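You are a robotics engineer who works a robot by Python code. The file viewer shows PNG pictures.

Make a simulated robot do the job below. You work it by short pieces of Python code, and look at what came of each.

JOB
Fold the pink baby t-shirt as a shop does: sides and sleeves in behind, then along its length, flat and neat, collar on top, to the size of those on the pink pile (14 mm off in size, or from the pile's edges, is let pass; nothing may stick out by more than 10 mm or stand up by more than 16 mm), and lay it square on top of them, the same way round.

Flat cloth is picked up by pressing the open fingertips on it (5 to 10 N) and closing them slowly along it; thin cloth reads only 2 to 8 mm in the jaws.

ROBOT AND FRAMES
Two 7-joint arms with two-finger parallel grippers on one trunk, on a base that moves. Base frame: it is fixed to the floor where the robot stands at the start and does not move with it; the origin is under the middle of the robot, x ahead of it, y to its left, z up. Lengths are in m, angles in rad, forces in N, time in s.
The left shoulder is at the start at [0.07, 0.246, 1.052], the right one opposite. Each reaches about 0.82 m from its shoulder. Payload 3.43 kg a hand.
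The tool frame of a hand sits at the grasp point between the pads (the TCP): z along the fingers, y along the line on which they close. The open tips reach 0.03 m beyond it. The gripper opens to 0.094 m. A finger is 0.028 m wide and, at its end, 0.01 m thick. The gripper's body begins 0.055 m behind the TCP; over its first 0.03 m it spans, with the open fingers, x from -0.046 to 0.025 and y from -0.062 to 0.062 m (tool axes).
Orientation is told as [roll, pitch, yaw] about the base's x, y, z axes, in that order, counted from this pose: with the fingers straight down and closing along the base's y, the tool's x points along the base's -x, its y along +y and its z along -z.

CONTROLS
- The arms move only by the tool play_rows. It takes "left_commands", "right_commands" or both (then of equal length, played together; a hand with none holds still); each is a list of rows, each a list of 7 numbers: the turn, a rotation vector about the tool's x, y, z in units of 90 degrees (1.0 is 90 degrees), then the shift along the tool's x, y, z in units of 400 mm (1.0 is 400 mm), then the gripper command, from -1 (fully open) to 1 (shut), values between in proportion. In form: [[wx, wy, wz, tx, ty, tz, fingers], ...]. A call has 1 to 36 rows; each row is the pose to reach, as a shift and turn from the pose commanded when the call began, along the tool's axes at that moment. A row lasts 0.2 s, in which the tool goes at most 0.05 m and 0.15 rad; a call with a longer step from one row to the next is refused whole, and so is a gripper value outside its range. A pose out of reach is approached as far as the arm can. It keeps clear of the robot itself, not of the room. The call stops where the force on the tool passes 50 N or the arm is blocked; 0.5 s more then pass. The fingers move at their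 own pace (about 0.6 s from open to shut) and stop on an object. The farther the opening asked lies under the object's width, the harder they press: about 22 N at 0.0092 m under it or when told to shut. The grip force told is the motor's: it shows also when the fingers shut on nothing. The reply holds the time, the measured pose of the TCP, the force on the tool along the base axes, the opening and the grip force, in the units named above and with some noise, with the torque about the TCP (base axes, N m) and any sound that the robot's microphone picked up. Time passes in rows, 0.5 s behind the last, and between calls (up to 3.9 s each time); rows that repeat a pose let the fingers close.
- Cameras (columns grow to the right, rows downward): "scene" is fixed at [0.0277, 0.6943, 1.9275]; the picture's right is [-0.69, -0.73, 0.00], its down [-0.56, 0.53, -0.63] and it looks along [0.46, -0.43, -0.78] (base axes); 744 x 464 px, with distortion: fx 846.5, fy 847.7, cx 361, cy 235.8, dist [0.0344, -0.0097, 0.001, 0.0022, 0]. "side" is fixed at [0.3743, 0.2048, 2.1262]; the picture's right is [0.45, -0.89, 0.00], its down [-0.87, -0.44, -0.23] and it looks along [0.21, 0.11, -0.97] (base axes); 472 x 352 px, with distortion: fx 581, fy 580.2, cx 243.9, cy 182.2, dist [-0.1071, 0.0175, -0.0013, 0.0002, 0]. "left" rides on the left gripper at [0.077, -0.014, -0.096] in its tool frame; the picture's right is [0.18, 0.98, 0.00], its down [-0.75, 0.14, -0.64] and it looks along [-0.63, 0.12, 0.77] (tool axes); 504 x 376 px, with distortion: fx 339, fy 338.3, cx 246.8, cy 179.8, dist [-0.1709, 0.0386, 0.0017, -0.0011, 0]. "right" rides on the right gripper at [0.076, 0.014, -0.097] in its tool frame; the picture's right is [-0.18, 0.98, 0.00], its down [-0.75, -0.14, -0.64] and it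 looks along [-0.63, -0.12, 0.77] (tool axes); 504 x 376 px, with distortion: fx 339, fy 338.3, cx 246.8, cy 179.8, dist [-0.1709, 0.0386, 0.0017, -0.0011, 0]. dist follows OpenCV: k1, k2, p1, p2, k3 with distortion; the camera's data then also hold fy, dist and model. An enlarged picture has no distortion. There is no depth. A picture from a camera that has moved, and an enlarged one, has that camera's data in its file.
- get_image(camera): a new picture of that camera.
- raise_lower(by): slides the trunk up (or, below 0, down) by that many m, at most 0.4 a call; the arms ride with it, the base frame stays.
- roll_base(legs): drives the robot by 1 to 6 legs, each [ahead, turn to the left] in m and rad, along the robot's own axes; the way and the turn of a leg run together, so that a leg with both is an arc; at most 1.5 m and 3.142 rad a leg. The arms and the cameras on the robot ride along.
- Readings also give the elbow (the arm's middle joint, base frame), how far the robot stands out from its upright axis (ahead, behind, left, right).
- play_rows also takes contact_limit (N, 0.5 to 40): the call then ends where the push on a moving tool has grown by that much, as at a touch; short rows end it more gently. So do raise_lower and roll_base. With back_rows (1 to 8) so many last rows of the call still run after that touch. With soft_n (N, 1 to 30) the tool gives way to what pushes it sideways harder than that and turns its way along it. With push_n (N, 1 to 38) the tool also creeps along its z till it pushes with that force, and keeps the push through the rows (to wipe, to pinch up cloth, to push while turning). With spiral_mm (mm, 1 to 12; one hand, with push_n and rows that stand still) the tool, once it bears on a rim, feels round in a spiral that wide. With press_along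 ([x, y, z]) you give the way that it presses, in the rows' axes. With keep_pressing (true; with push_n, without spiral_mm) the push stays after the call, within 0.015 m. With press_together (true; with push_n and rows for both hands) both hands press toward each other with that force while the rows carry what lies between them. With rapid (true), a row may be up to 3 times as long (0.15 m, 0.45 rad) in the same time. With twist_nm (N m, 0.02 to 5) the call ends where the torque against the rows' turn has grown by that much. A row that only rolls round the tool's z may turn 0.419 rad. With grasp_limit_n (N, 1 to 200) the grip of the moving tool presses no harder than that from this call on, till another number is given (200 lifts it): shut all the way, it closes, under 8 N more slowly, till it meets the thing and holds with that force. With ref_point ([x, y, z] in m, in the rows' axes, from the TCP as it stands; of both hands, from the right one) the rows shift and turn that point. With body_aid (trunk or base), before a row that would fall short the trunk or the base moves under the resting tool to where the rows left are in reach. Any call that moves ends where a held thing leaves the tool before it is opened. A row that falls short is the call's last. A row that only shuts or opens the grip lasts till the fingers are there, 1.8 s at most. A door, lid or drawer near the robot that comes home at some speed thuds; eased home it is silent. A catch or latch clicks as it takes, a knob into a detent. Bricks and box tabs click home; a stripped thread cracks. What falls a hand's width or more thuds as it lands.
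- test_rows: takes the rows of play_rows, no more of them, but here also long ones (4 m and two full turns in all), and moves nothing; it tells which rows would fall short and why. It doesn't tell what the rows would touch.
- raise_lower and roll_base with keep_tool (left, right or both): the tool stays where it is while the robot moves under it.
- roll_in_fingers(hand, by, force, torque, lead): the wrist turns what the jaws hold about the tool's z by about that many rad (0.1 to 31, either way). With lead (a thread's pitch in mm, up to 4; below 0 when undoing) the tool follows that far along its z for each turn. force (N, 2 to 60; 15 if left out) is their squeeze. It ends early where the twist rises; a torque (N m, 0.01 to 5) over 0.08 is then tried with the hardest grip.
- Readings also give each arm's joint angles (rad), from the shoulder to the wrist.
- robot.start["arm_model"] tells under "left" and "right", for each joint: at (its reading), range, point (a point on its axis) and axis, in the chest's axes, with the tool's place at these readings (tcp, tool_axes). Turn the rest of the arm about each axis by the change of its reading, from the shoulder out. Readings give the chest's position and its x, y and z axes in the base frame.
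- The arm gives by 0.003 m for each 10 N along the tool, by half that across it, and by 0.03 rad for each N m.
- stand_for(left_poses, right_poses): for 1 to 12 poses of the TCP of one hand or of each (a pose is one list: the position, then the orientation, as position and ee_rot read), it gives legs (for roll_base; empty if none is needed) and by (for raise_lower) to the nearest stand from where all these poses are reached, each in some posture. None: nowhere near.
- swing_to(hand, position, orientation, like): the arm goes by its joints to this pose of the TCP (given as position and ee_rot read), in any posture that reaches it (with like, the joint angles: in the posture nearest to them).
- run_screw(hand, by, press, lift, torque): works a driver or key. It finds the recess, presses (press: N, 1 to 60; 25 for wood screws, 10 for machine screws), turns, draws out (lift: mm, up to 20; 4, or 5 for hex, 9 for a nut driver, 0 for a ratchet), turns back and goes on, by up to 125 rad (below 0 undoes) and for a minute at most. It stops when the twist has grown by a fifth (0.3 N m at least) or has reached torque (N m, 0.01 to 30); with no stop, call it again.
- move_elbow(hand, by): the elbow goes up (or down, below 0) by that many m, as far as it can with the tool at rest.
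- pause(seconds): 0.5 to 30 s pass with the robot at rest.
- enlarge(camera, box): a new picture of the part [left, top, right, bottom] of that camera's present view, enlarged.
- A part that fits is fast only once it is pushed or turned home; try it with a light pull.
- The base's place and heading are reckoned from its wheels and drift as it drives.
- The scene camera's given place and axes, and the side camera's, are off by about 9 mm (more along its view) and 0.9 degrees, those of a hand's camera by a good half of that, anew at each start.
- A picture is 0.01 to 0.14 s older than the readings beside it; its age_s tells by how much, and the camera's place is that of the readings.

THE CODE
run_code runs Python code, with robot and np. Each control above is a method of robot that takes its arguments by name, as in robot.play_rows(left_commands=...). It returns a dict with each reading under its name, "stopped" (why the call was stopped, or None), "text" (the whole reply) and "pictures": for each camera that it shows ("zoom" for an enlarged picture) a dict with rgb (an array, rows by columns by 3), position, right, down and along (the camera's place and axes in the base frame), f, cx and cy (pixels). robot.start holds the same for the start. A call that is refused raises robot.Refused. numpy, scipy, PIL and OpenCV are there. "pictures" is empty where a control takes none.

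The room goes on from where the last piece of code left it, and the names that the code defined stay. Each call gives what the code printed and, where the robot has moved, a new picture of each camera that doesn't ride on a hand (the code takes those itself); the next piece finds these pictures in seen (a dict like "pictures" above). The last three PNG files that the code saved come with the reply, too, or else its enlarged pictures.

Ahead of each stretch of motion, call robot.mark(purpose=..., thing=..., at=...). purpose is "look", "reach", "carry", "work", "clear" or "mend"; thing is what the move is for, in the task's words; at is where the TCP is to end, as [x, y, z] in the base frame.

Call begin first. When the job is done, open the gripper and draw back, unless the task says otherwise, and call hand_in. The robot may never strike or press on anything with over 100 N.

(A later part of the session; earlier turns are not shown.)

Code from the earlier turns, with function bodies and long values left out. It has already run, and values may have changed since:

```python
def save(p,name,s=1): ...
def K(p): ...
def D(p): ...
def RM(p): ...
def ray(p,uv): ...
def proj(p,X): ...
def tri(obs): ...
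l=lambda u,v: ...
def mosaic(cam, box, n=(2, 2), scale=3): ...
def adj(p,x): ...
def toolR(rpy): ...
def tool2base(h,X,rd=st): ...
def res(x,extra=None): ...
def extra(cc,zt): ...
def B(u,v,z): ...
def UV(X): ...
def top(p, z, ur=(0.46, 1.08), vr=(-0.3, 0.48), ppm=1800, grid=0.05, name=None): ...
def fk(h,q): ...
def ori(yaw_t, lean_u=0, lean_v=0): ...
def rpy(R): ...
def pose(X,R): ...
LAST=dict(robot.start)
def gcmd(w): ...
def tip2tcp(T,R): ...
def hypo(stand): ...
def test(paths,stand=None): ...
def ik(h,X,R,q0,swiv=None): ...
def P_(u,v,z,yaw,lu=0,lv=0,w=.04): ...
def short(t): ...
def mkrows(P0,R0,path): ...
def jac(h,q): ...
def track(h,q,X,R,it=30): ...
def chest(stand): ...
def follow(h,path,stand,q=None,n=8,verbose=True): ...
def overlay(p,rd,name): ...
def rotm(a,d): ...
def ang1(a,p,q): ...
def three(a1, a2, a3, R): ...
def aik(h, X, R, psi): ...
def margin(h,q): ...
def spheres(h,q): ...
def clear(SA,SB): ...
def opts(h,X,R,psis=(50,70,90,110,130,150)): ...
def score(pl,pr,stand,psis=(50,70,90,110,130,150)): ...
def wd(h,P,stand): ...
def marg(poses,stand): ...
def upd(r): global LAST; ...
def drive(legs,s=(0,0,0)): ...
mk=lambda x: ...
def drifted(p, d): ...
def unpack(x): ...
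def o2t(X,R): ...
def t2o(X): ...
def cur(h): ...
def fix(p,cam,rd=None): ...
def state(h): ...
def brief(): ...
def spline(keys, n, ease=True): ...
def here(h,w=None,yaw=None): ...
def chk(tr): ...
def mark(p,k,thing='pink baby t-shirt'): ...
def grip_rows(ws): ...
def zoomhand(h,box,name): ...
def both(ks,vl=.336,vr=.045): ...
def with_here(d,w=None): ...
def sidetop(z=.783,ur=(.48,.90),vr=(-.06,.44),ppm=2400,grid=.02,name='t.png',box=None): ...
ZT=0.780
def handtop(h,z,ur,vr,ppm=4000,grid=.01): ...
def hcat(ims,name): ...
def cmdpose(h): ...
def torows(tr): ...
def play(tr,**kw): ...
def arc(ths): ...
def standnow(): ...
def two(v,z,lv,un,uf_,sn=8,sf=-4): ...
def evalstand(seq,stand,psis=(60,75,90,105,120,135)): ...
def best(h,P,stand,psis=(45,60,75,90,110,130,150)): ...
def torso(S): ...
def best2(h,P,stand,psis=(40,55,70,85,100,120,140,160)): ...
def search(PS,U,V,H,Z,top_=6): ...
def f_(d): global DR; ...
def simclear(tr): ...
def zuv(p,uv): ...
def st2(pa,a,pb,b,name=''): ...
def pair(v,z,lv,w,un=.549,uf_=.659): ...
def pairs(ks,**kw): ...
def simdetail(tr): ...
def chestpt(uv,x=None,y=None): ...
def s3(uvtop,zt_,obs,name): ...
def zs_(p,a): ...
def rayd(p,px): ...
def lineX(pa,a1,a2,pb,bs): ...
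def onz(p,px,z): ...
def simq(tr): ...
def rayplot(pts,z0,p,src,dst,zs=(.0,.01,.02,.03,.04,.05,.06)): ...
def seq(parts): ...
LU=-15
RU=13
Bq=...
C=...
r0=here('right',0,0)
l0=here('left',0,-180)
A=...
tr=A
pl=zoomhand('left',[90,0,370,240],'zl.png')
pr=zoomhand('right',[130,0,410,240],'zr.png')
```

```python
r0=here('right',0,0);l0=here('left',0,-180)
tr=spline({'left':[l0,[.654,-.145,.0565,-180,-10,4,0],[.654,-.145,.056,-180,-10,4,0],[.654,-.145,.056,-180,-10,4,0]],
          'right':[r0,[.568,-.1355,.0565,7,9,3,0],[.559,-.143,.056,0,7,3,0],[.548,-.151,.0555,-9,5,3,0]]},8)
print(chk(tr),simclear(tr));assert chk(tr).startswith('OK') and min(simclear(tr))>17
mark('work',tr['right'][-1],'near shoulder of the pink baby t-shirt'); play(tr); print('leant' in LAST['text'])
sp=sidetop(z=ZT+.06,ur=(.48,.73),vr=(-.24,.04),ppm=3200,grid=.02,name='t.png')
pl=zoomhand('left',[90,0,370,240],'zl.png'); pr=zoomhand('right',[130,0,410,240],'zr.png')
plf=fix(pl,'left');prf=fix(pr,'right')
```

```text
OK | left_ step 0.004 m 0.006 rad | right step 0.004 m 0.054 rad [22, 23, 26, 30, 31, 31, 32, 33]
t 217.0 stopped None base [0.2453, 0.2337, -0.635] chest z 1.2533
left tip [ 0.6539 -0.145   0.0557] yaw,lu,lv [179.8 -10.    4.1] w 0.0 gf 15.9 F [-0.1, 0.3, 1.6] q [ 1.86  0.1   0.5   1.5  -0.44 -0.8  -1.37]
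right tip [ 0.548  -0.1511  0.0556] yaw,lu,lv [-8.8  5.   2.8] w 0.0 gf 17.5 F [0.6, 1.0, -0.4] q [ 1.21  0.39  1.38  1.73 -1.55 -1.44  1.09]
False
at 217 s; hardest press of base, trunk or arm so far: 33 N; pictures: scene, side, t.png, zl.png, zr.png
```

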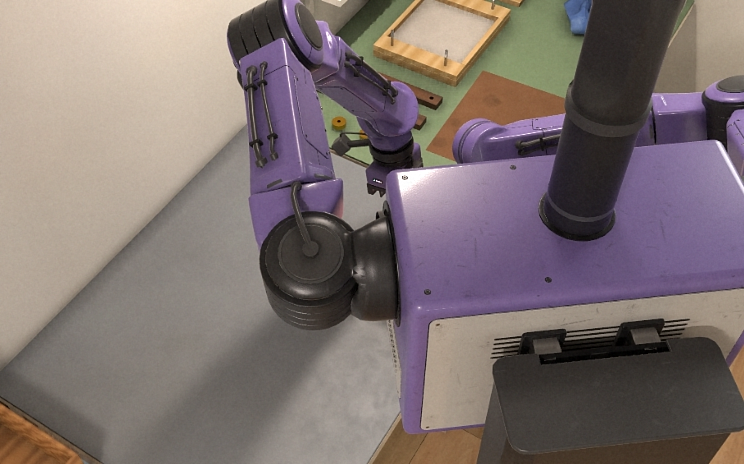

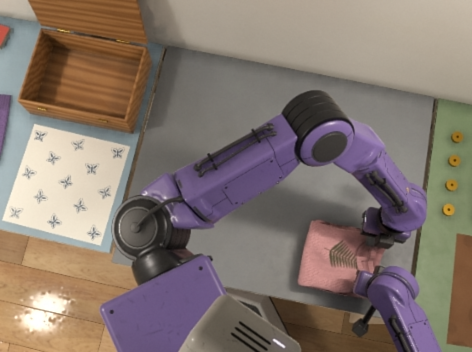

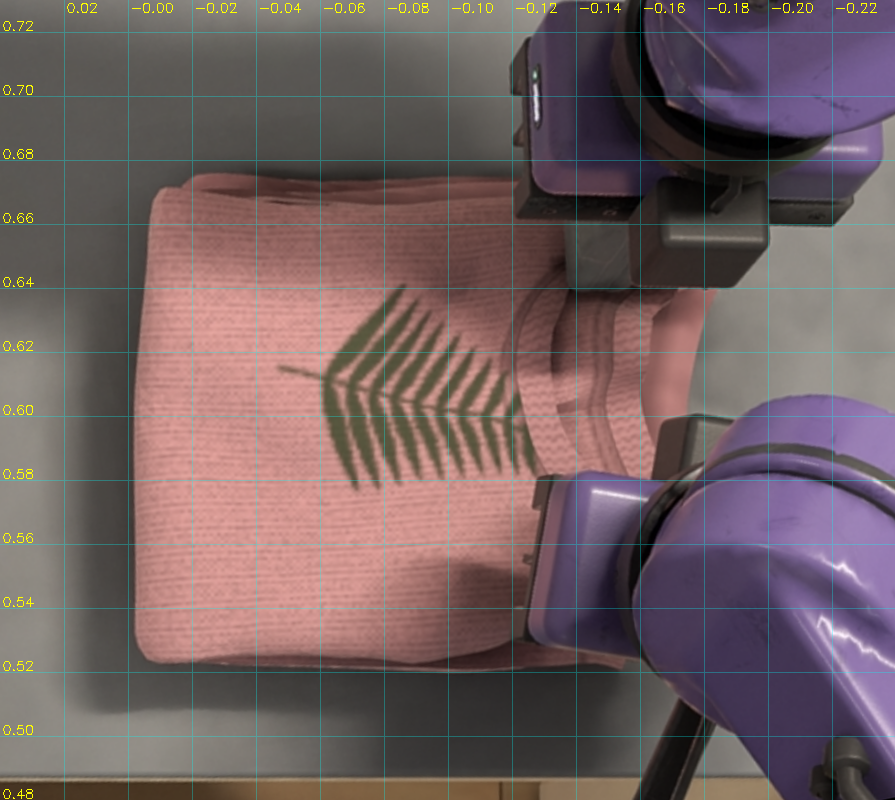

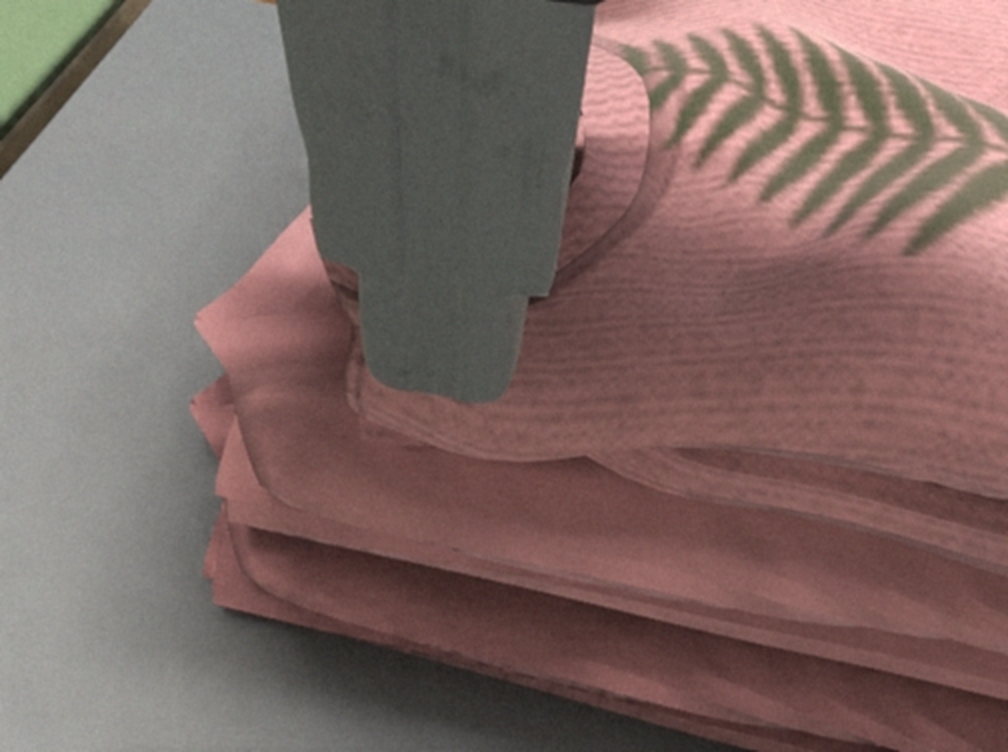

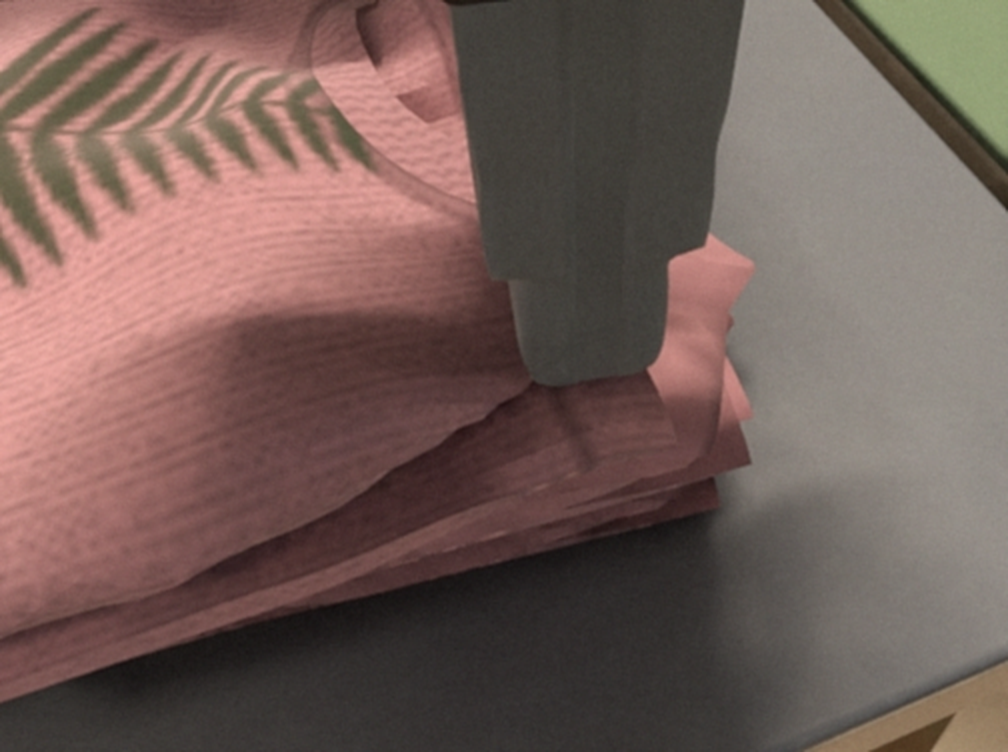

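```python
r0=here('right',0,0)
tr=spline({'right':[r0,[.548,-.152,.074,-8,5,6,0],[.548,-.170,.092,-4,5,18,0],[.548,-.196,.100,0,5,26,0]]},5)
print(chk(tr),simclear(tr));assert chk(tr).startswith('OK') and min(simclear(tr))>17
mark('clear',tr['right'][-1],'near shoulder of the pink baby t-shirt'); play(tr); print('leant' in LAST['text'])
sp=sidetop(z=ZT+.06,ur=(.51,.69),vr=(-.20,.01),ppm=4700,grid=.01,name='t.png')
pl=zoomhand('left',[130,60,330,240],'zl.png'); pr=zoomhand('right',[60,0,330,240],'zr.png')
plf=fix(pl,'left');prf=fix(pr,'right')
```

```text
OK | right step 0.018 m 0.119 rad [35, 40, 41, 43, 47]
t 218.5 stopped None base [0.2453, 0.2337, -0.635] chest z 1.2528
left tip [ 0.654  -0.1451  0.0557] yaw,lu,lv [179.8 -10.    4.1] w 0.0 gf 15.6 F [-0.1, 0.4, 1.4] q [ 1.86  0.1   0.5   1.5  -0.44 -0.8  -1.37]
right tip [ 0.548  -0.1957  0.1004] yaw,lu,lv [-0.3  5.2 26.1] w 0.0 gf 17.3 F [0.0, 0.6, -1.5] q [ 1.17  0.52  1.6   1.52 -1.02 -1.49  0.47]
False
at 219 s; hardest press of base, trunk or arm so far: 33 N; pictures: scene, side, t.png, zl.png, zr.png
```

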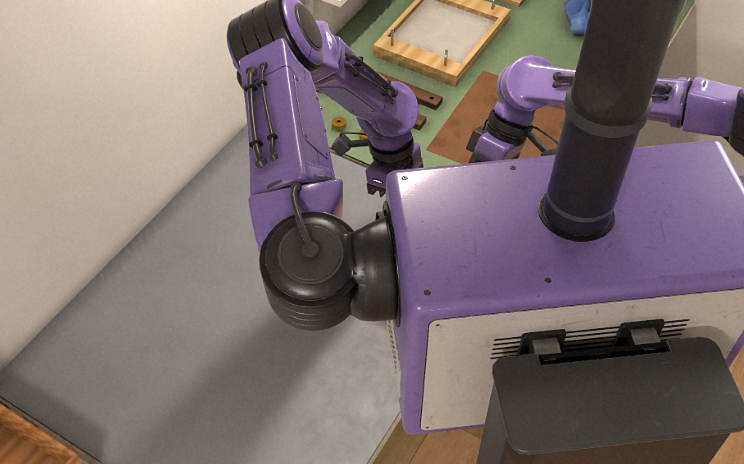

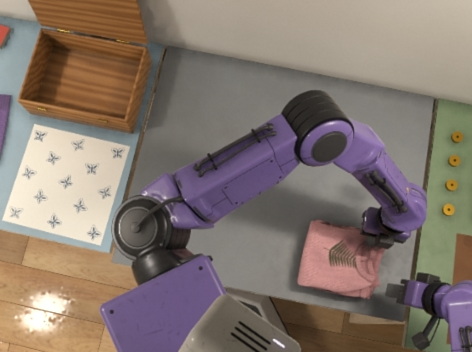

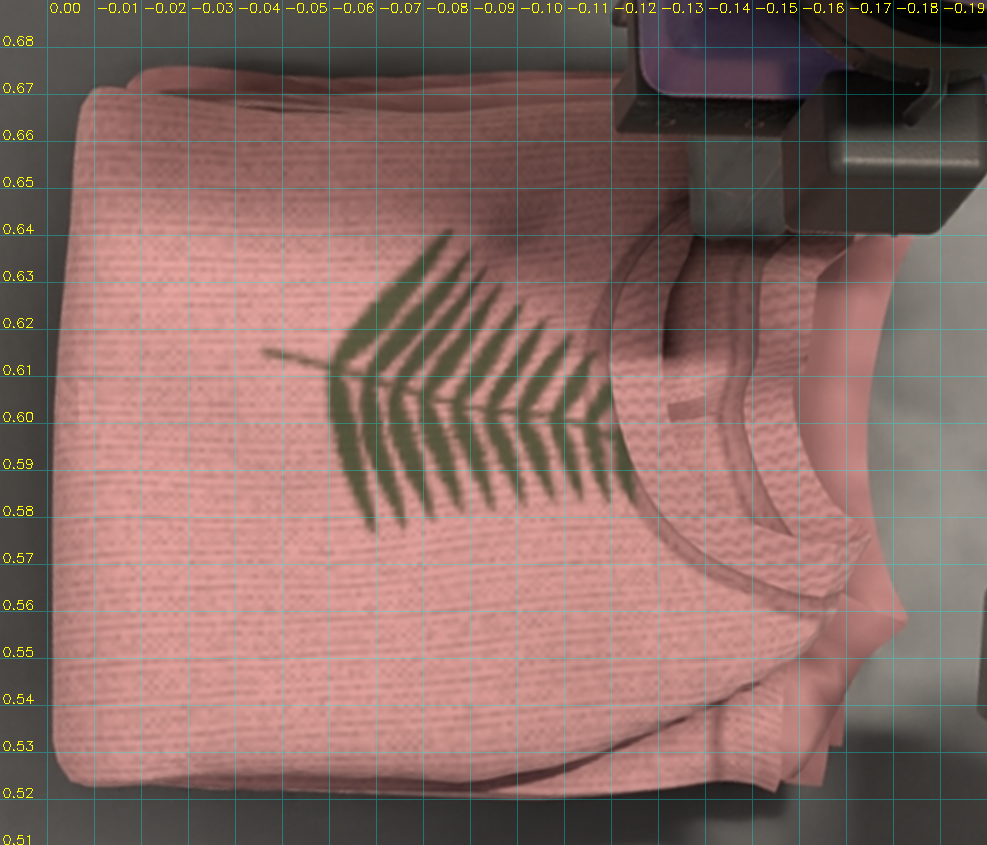

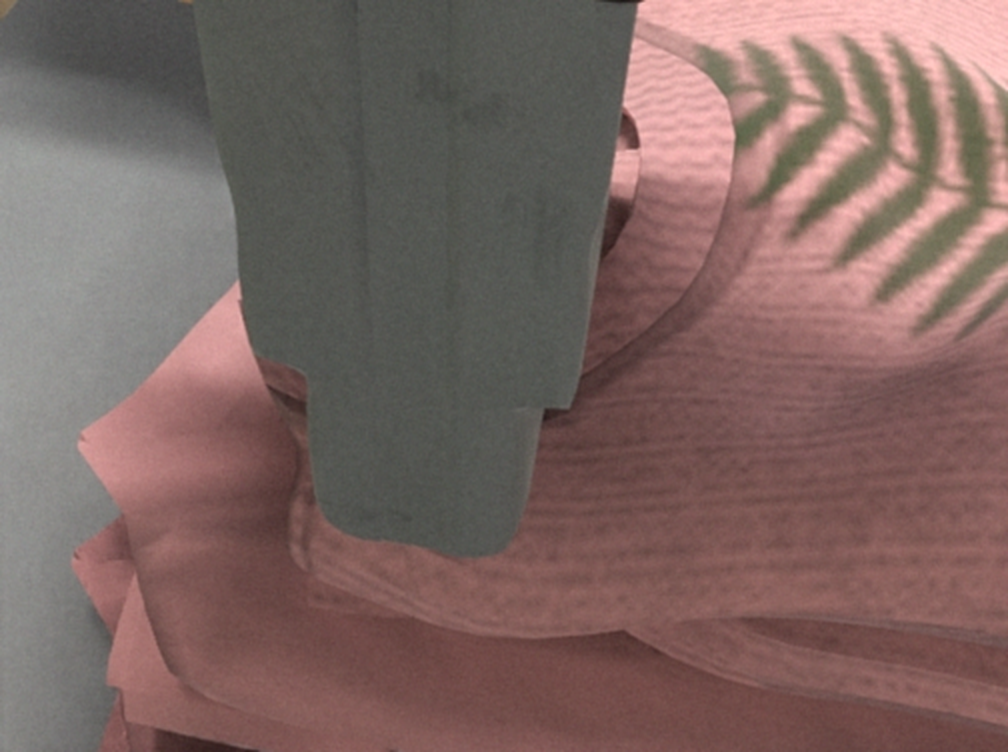

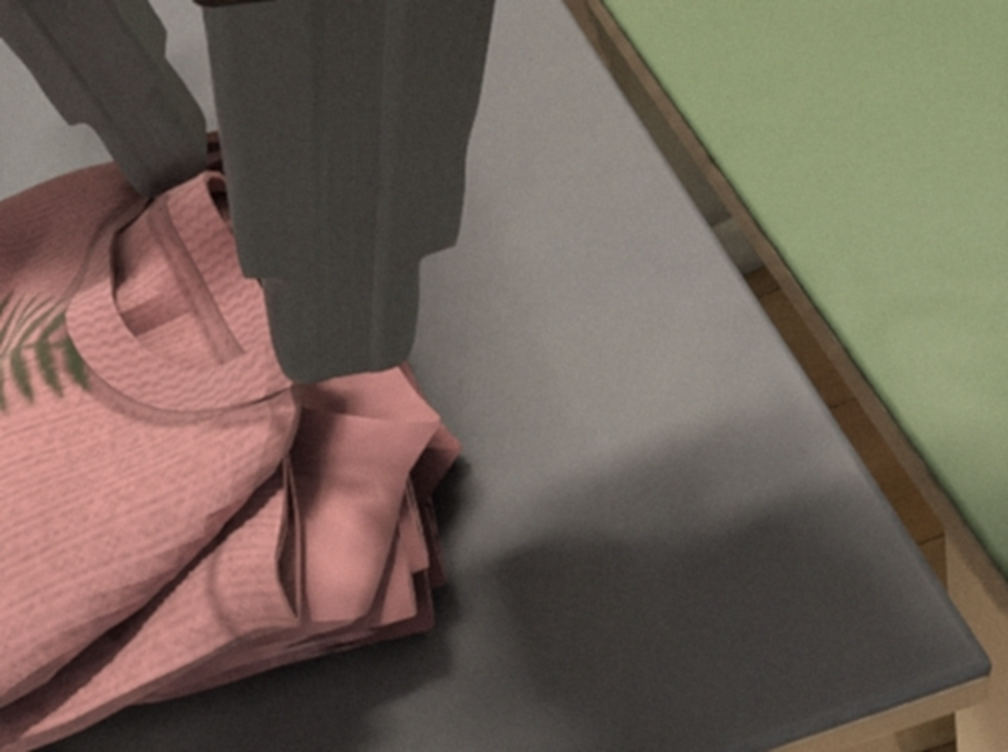

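```python
Z=ZT+.06
s3((.5755,-.175),Z,[(prf,(292,383))],'near collar tip?')
s3((.562,-.166),Z,[(prf,(293,392))],'near band seam at shoulder')
s3((.5825,-.125),Z,[(prf,(88,392)),(plf,(700,48))],'last near leaf')
s3((.612,-.120),Z,[(plf,(733,130)),(prf,(68,315))],'neckline')
s3((.6025,-.099),Z,[(plf,(885,152))],'stem 6')
s3((.604,-.088),Z,[(plf,(928,178))],'stem 5')
s3((.606,-.081),Z,[(plf,(985,207))],'stem 4')
s3((.5215,-.155),Z,[(prf,(298,622))],'hem corner')
pts=[(.55,-.16),(.541,-.142),(.528,-.11),(.603,-.159),(.614,-.161),(.63,-.164)]
rayplot(pts,.06,prf,'zr.png','zb.png',zs=(.04,.05,.06,.07,.08))
r0=here('right',0,0);l0=here('left',0,-180)
for lul,lvl,lur,lvr in[(-10,4,0,3),(-18,0,3,3),(-20,-5,2,6),(-14,-12,0,12),(-22,-8,0,5)]:
    t=spline({'left':[l0,[.654,-.145,.056,-180,lul,lvl,0]],'right':[r0,[.577,-.14,.053,0,lur,lvr,0]]},6);print(lul,lvl,lur,lvr,simclear(t)[-1])
```

```text
near collar tip? [ 0.572  -0.1718  0.0571] [[-9.9, 6.9], [-4.4, 12.1]]
near band seam at shoulder [ 0.5636 -0.1677  0.0572] [[3.0, -2.4], [1.4, -4.0]]
last near leaf [ 0.5823 -0.123   0.0653] [[-2.3, -1.6], [1.2, -0.9], [5.4, 1.2]]
neckline [ 0.6082 -0.1181  0.0679] [[-2.1, 5.5], [4.9, -6.6], [3.4, 4.4]]
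stem 6 [ 0.6016 -0.0976  0.0671] [[-0.6, -0.4], [0.8, 0.4]]
stem 5 [ 0.6027 -0.0892  0.0645] [[3.9, 2.3], [-7.7, -3.8]]
stem 4 [ 0.6049 -0.0821  0.0634] [[3.3, 2.1], [-6.8, -3.5]]
hem corner [ 0.5232 -0.1574  0.0494] [[1.0, -1.7], [0.3, -2.5]]
-10 4 0 3 0
-18 0 3 3 19
-20 -5 2 6 22
-14 -12 0 12 9
-22 -8 0 5 22
at 219 s; hardest press of base, trunk or arm so far: 33 N; pictures: zb.png
```

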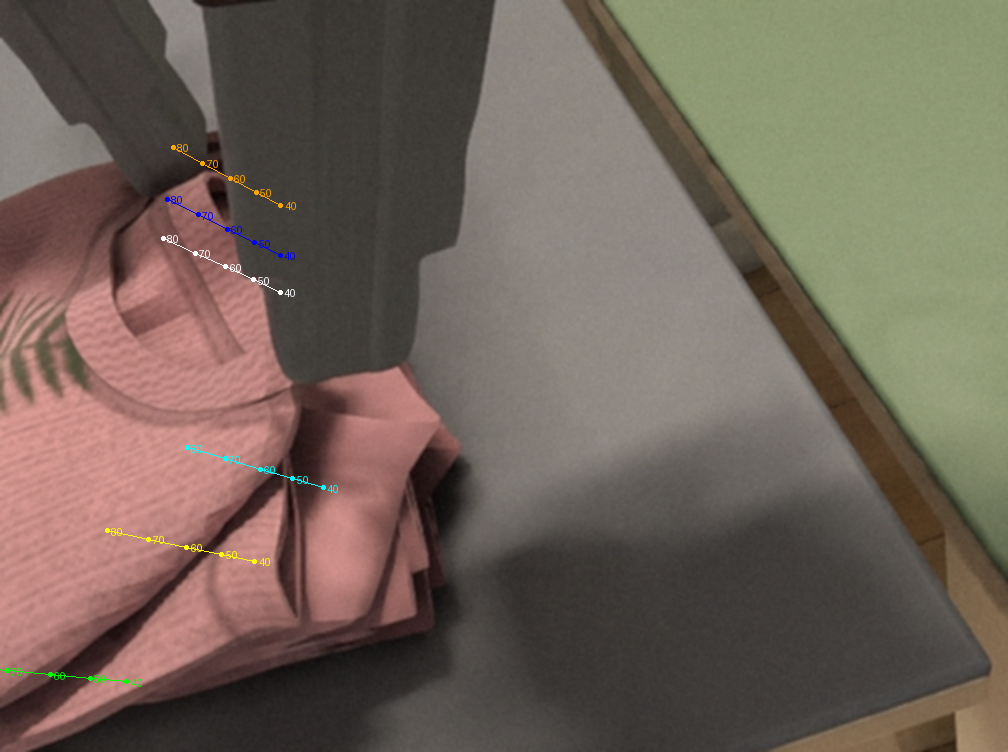

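```python
r0=here('right',0,0);l0=here('left',0,-180)
tr=spline({'left':[l0,[.654,-.145,.0557,-180,-11,4,0],[.654,-.145,.055,-180,-12,3,0],[.654,-.145,.054,-180,-13,2,0]],
          'right':[r0,[.566,-.162,.092,2,11,12,0],[.580,-.143,.078,5,13,3,0],[.581,-.142,.0545,5,13,2,0]]},7)
print(chk(tr),simclear(tr));assert chk(tr).startswith('OK') and min(simclear(tr))>17
mark('reach',tr['right'][-1],'near shoulder of the pink baby t-shirt'); play(tr); print('leant' in LAST['text'])
pr=zoomhand('right',[130,0,410,240],'zr.png')
```

```text
OK | left_ step 0.001 m 0.016 rad | right step 0.018 m 0.110 rad [46, 43, 43, 34, 25, 22, 22]
t 220.6 stopped None base [0.2453, 0.2337, -0.635] chest z 1.2529
left tip [ 0.6543 -0.1449  0.0541] yaw,lu,lv [180.  -12.9   1.8] w 0.0 gf 15.7 F [-0.3, 0.0, 1.8] q [ 1.84  0.17  0.52  1.51 -0.45 -0.77 -1.43]
right tip [ 0.5807 -0.1421  0.0541] yaw,lu,lv [ 5.3 13.   1.9] w 0.0 gf 17.6 F [1.1, -0.4, -0.4] q [ 1.16  0.37  1.42  1.72 -1.73 -1.34  0.85]
False
at 221 s; hardest press of base, trunk or arm so far: 33 N; pictures: scene, side, zr.png
```

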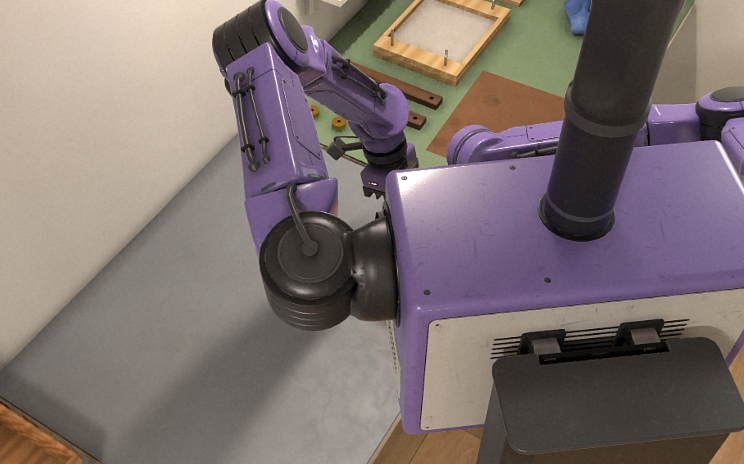

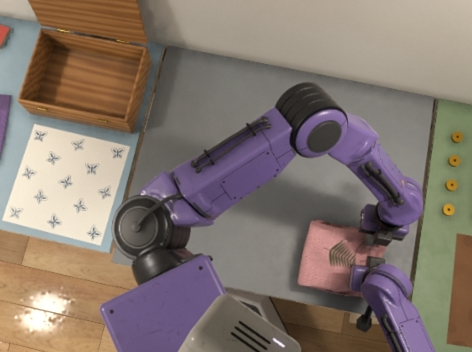

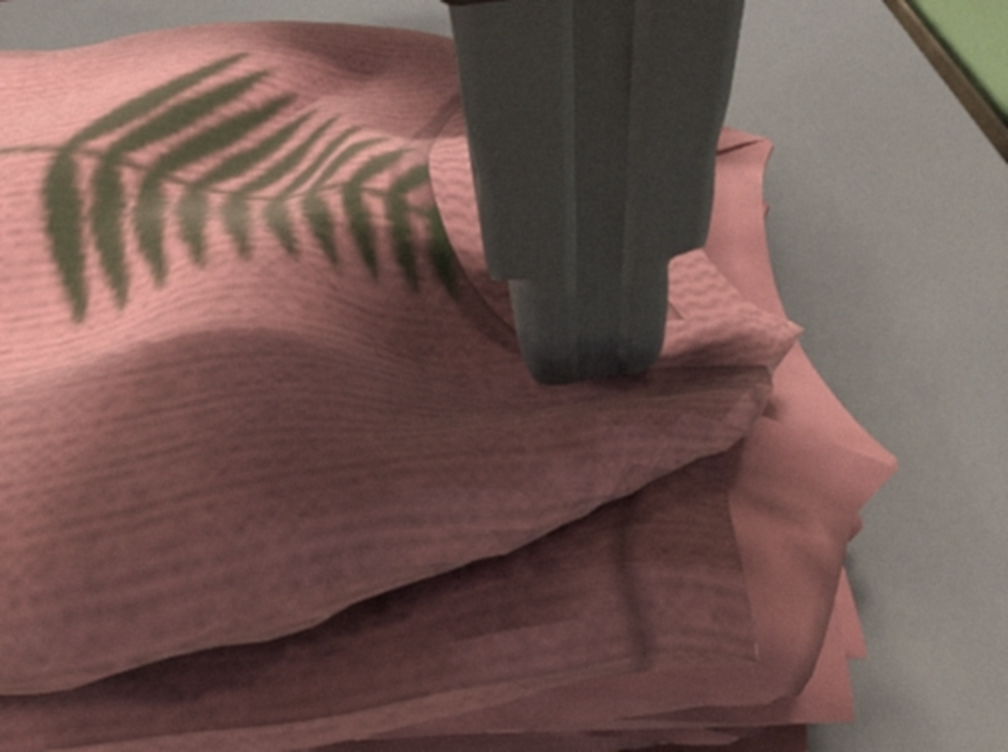

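```python
r0=here('right',0,0);l0=here('left',0,-180)
tr=spline({'left':[l0,[.6543,-.1455,.052,-180,-13,2,0],[.656,-.149,.0518,-180,-12,2,0],[.658,-.152,.0515,-180,-11,2,0]],
          'right':[r0,[.580,-.1425,.0515,5,13,2,0],[.571,-.146,.051,-1,11,2,0],[.561,-.150,.0505,-8,9,2,0]]},13)
print(chk(tr),simclear(tr));assert chk(tr).startswith('OK') and min(simclear(tr))>17
mark('work',tr['right'][-1],'shoulders of the pink baby t-shirt'); play(tr); print('leant' in LAST['text'])
sp=sidetop(z=ZT+.06,ur=(.48,.73),vr=(-.24,.04),ppm=3200,grid=.02,name='t.png')
pl=zoomhand('left',[90,0,370,240],'zl.png'); pr=zoomhand('right',[130,0,410,240],'zr.png')
plf=fix(pl,'left');prf=fix(pr,'right')
```

```text
OK | left_ step 0.002 m 0.005 rad | right step 0.002 m 0.029 rad [23, 24, 25, 27, 28, 30, 31, 31, 32, 32, 33, 33, 33]
t 223.7 stopped None base [0.2453, 0.2337, -0.635] chest z 1.2526
left tip [ 0.6576 -0.1517  0.0517] yaw,lu,lv [-180.   -10.9    2.1] w 0.0 gf 15.3 F [-0.3, 0.7, 1.6] q [ 1.84  0.13  0.51  1.48 -0.45 -0.77 -1.4 ]
right tip [ 0.5614 -0.1499  0.051 ] yaw,lu,lv [-8.1  8.8  2.2] w 0.0 gf 17.3 F [1.7, 1.6, 0.0] q [ 1.17  0.39  1.41  1.72 -1.65 -1.4   1.07]
False
at 227 s; hardest press of base, trunk or arm so far: 33 N; pictures: scene, side, t.png, zl.png, zr.png
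```

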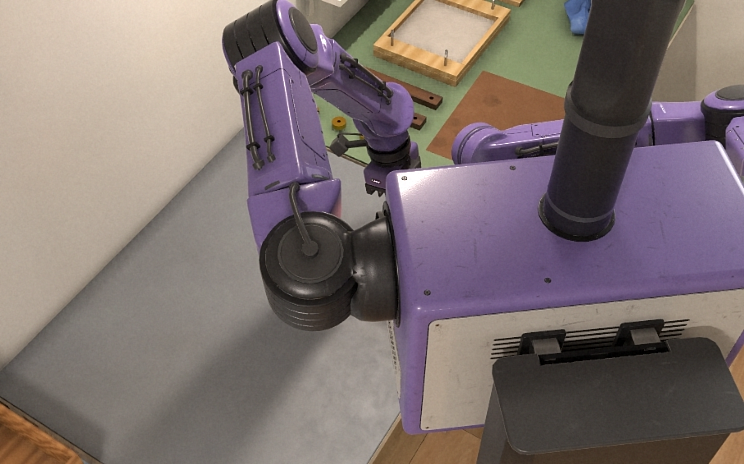

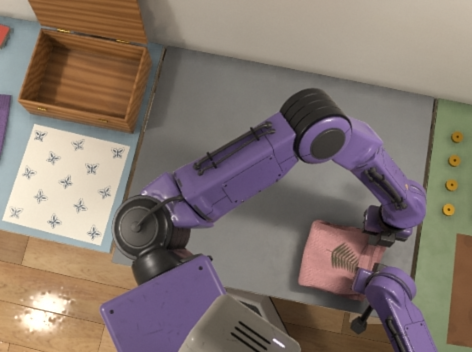

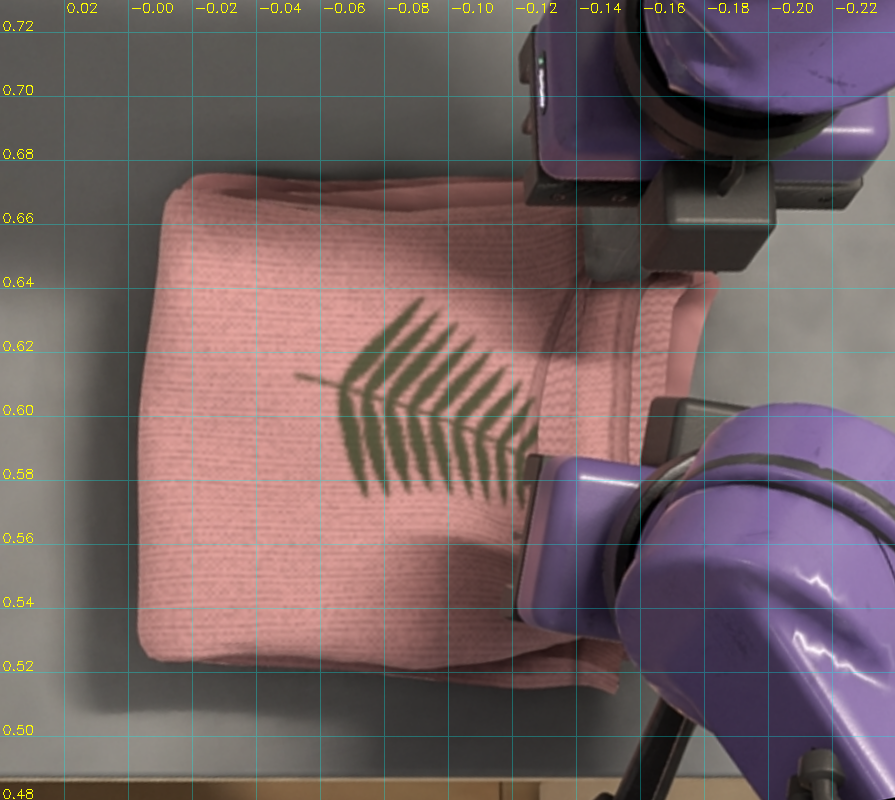

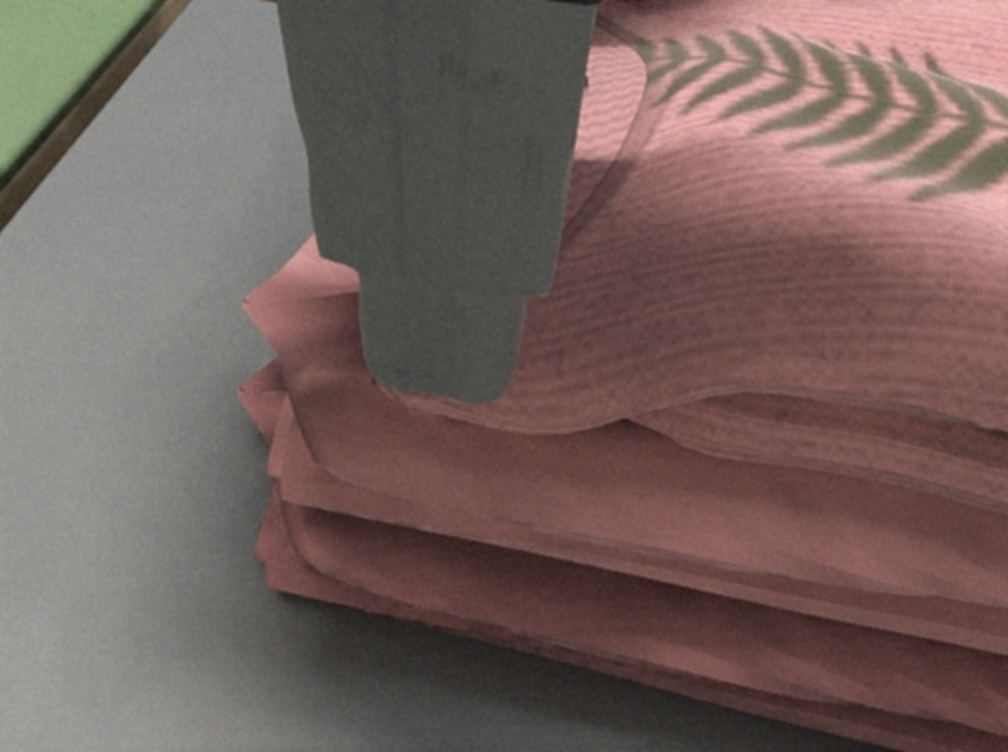

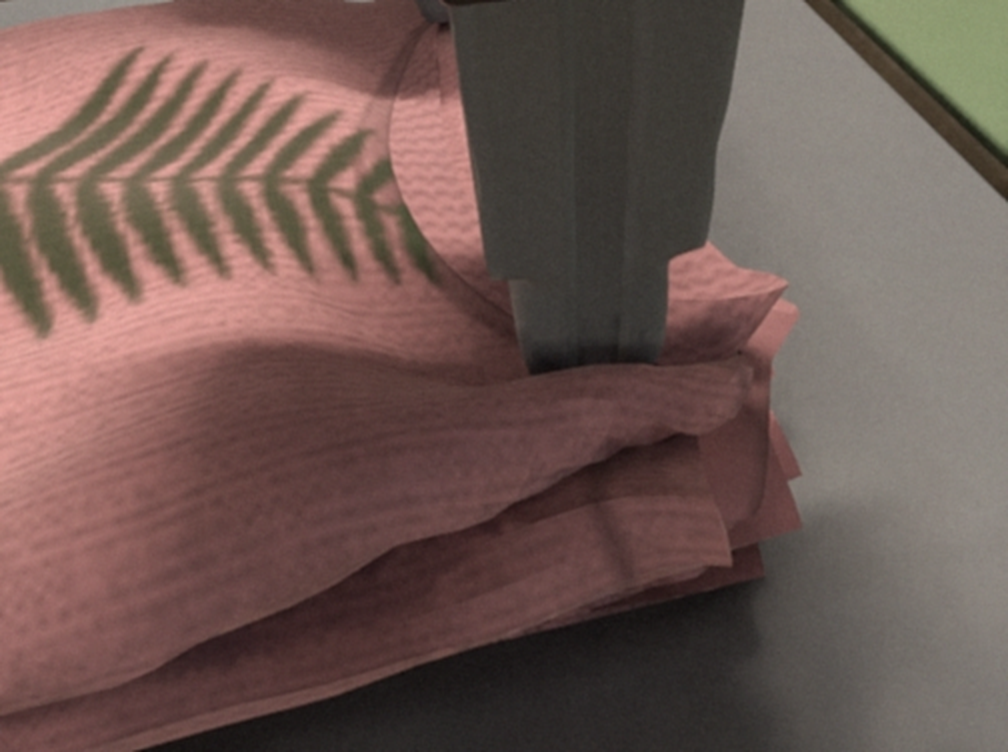

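```python
brief()
sp=sidetop(z=ZT+.055,ur=(.50,.69),vr=(-.20,.01),ppm=4700,grid=.01,name='t.png')
pl=zoomhand('left',[90,0,370,240],'zl.png'); pr=zoomhand('right',[130,0,410,240],'zr.png')
plf=fix(pl,'left');prf=fix(pr,'right')
for z in(.045,.05,.055,.06):
    print(z,'hem corner',onz(prf,(728,565),z),'shoulder corner',onz(prf,(740,410),z),'collar tip',onz(prf,(787,285),z),'edge',onz(prf,(400,545),z))
```

```text
t 223.7 stopped None base [0.2453, 0.2337, -0.635] chest z 1.2526
left tip [ 0.6576 -0.1517  0.0517] yaw,lu,lv [-180.   -10.9    2.1] w 0.0 gf 15.3 F [-0.3, 0.7, 1.6] q [ 1.84  0.13  0.51  1.48 -0.45 -0.77 -1.4 ]
right tip [ 0.5614 -0.1499  0.051 ] yaw,lu,lv [-8.1  8.8  2.2] w 0.0 gf 17.3 F [1.7, 1.6, 0.0] q [ 1.17  0.39  1.41  1.72 -1.65 -1.4   1.07]
0.045 hem corner [ 0.5168 -0.1547  0.045 ] shoulder corner [ 0.5372 -0.1661  0.045 ] collar tip [ 0.5559 -0.1833  0.045 ] edge [ 0.5349 -0.1153  0.045 ]
0.05 hem corner [ 0.5146 -0.1536  0.05  ] shoulder corner [ 0.5342 -0.1645  0.05  ] collar tip [ 0.5521 -0.1811  0.05  ] edge [ 0.5319 -0.1158  0.05  ]
0.055 hem corner [ 0.5124 -0.1525  0.055 ] shoulder corner [ 0.5312 -0.163   0.055 ] collar tip [ 0.5483 -0.1788  0.055 ] edge [ 0.529  -0.1163  0.055 ]
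0.06 hem corner [ 0.5102 -0.1514  0.06  ] shoulder corner [ 0.5281 -0.1614  0.06  ] collar tip [ 0.5445 -0.1765  0.06  ] edge [ 0.5261 -0.1169  0.06  ]
at 230 s; hardest press of base, trunk or arm so far: 33 N; pictures: t.png, zl.png, zr.png
```

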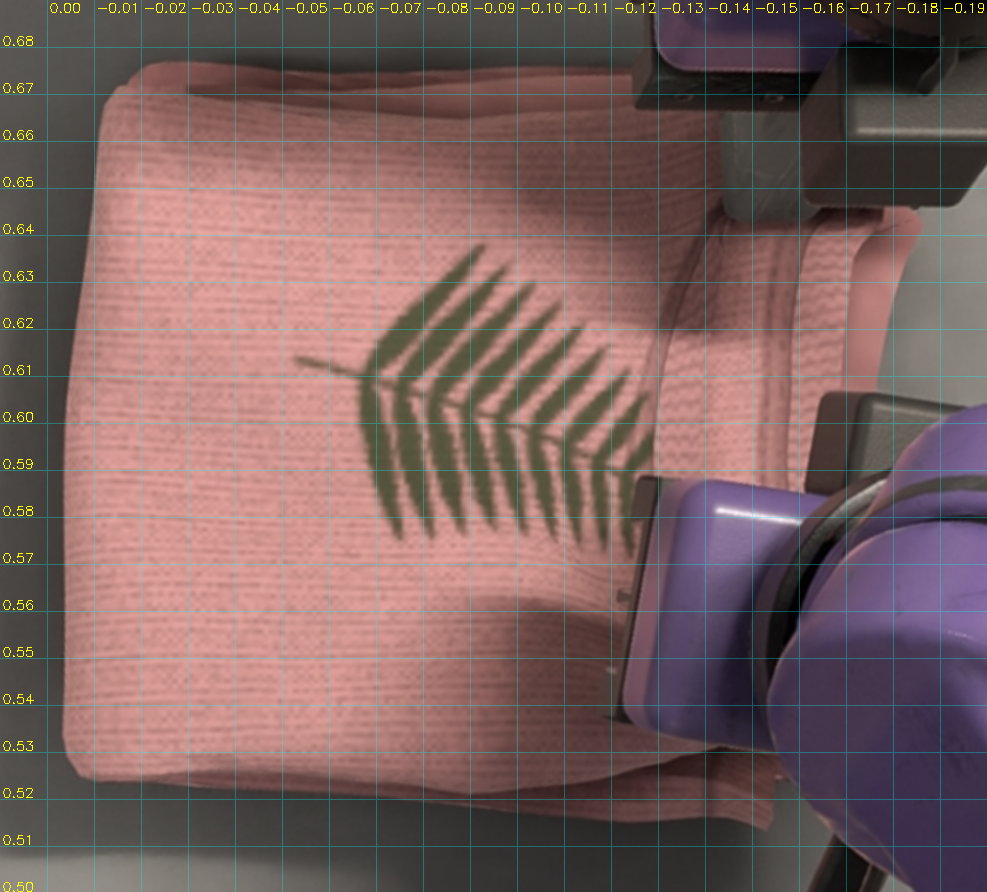

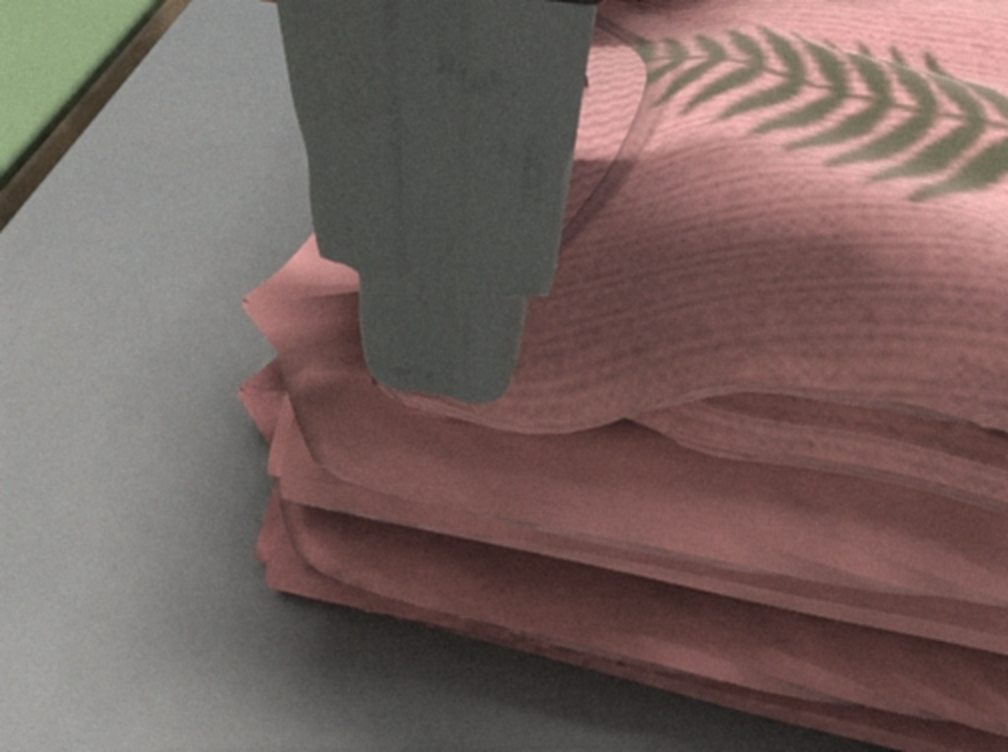

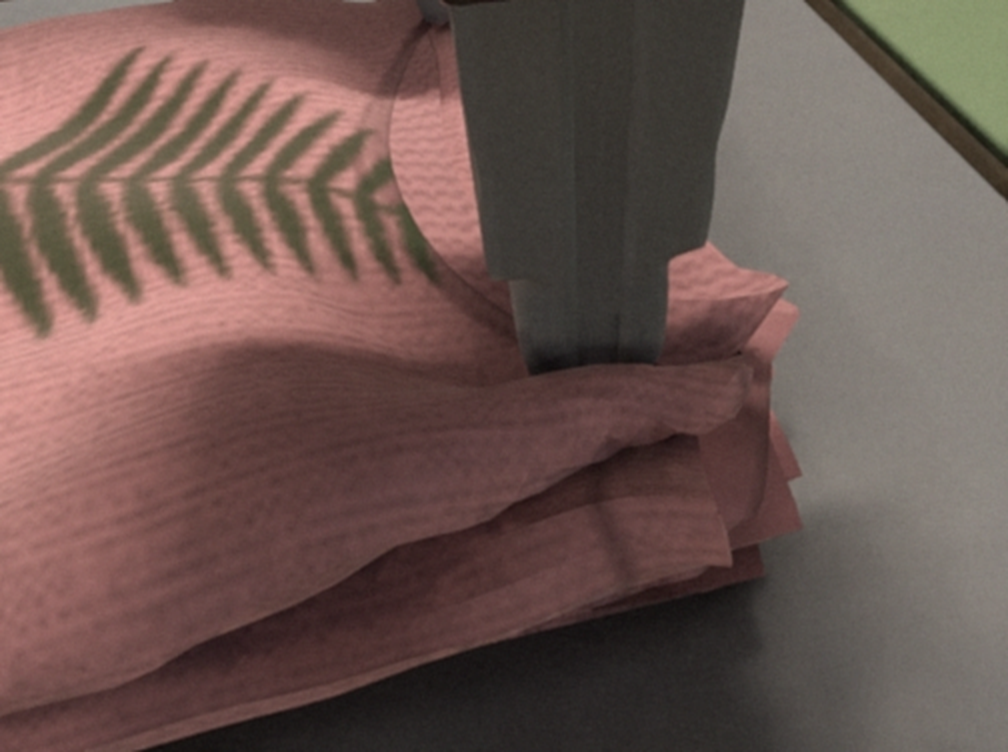

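```python
r0=here('right',0,0);l0=here('left',0,-180)
tr=spline({'left':[l0,[.6578,-.1517,.0492,-180,-6,2,0],[.662,-.1525,.0485,-180,-5,2,0],[.667,-.1535,.0485,-180,-5,2,0]],
          'right':[r0,[.5617,-.150,.0495,-8,8,2,0],[.566,-.151,.049,-6,7,2,0],[.5705,-.152,.049,-4,7,2,0]]},9)
print(chk(tr),simclear(tr));assert chk(tr).startswith('OK') and min(simclear(tr))>17
mark('work',tr['right'][-1],'collar end of the pink baby t-shirt'); play(tr); print('leant' in LAST['text'])
sp=sidetop(z=ZT+.055,ur=(.50,.69),vr=(-.20,.01),ppm=4700,grid=.01,name='t.png')
pl=zoomhand('left',[90,0,370,240],'zl.png'); pr=zoomhand('right',[130,0,410,240],'zr.png')
plf=fix(pl,'left');prf=fix(pr,'right')
```

```text
OK | left_ step 0.003 m 0.021 rad | right step 0.003 m 0.025 rad [30, 28, 25, 23, 20, 19, 19, 19, 20]
t 232.3 stopped None base [0.2453, 0.2337, -0.635] chest z 1.2528
left tip [ 0.6667 -0.1541  0.0485] yaw,lu,lv [-179.8   -5.3    2. ] w 0.0 gf 15.3 F [-1.4, 0.2, 2.2] q [ 1.87  0.04  0.44  1.49 -0.5  -0.72 -1.33]
right tip [ 0.5698 -0.1518  0.049 ] yaw,lu,lv [-4.   7.   2.1] w 0.0 gf 16.9 F [-0.8, 0.8, 0.8] q [ 1.17  0.35  1.42  1.66 -1.6  -1.43  0.98]
False
at 232 s; hardest press of base, trunk or arm so far: 33 N; pictures: scene, side, t.png, zl.png, zr.png
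```

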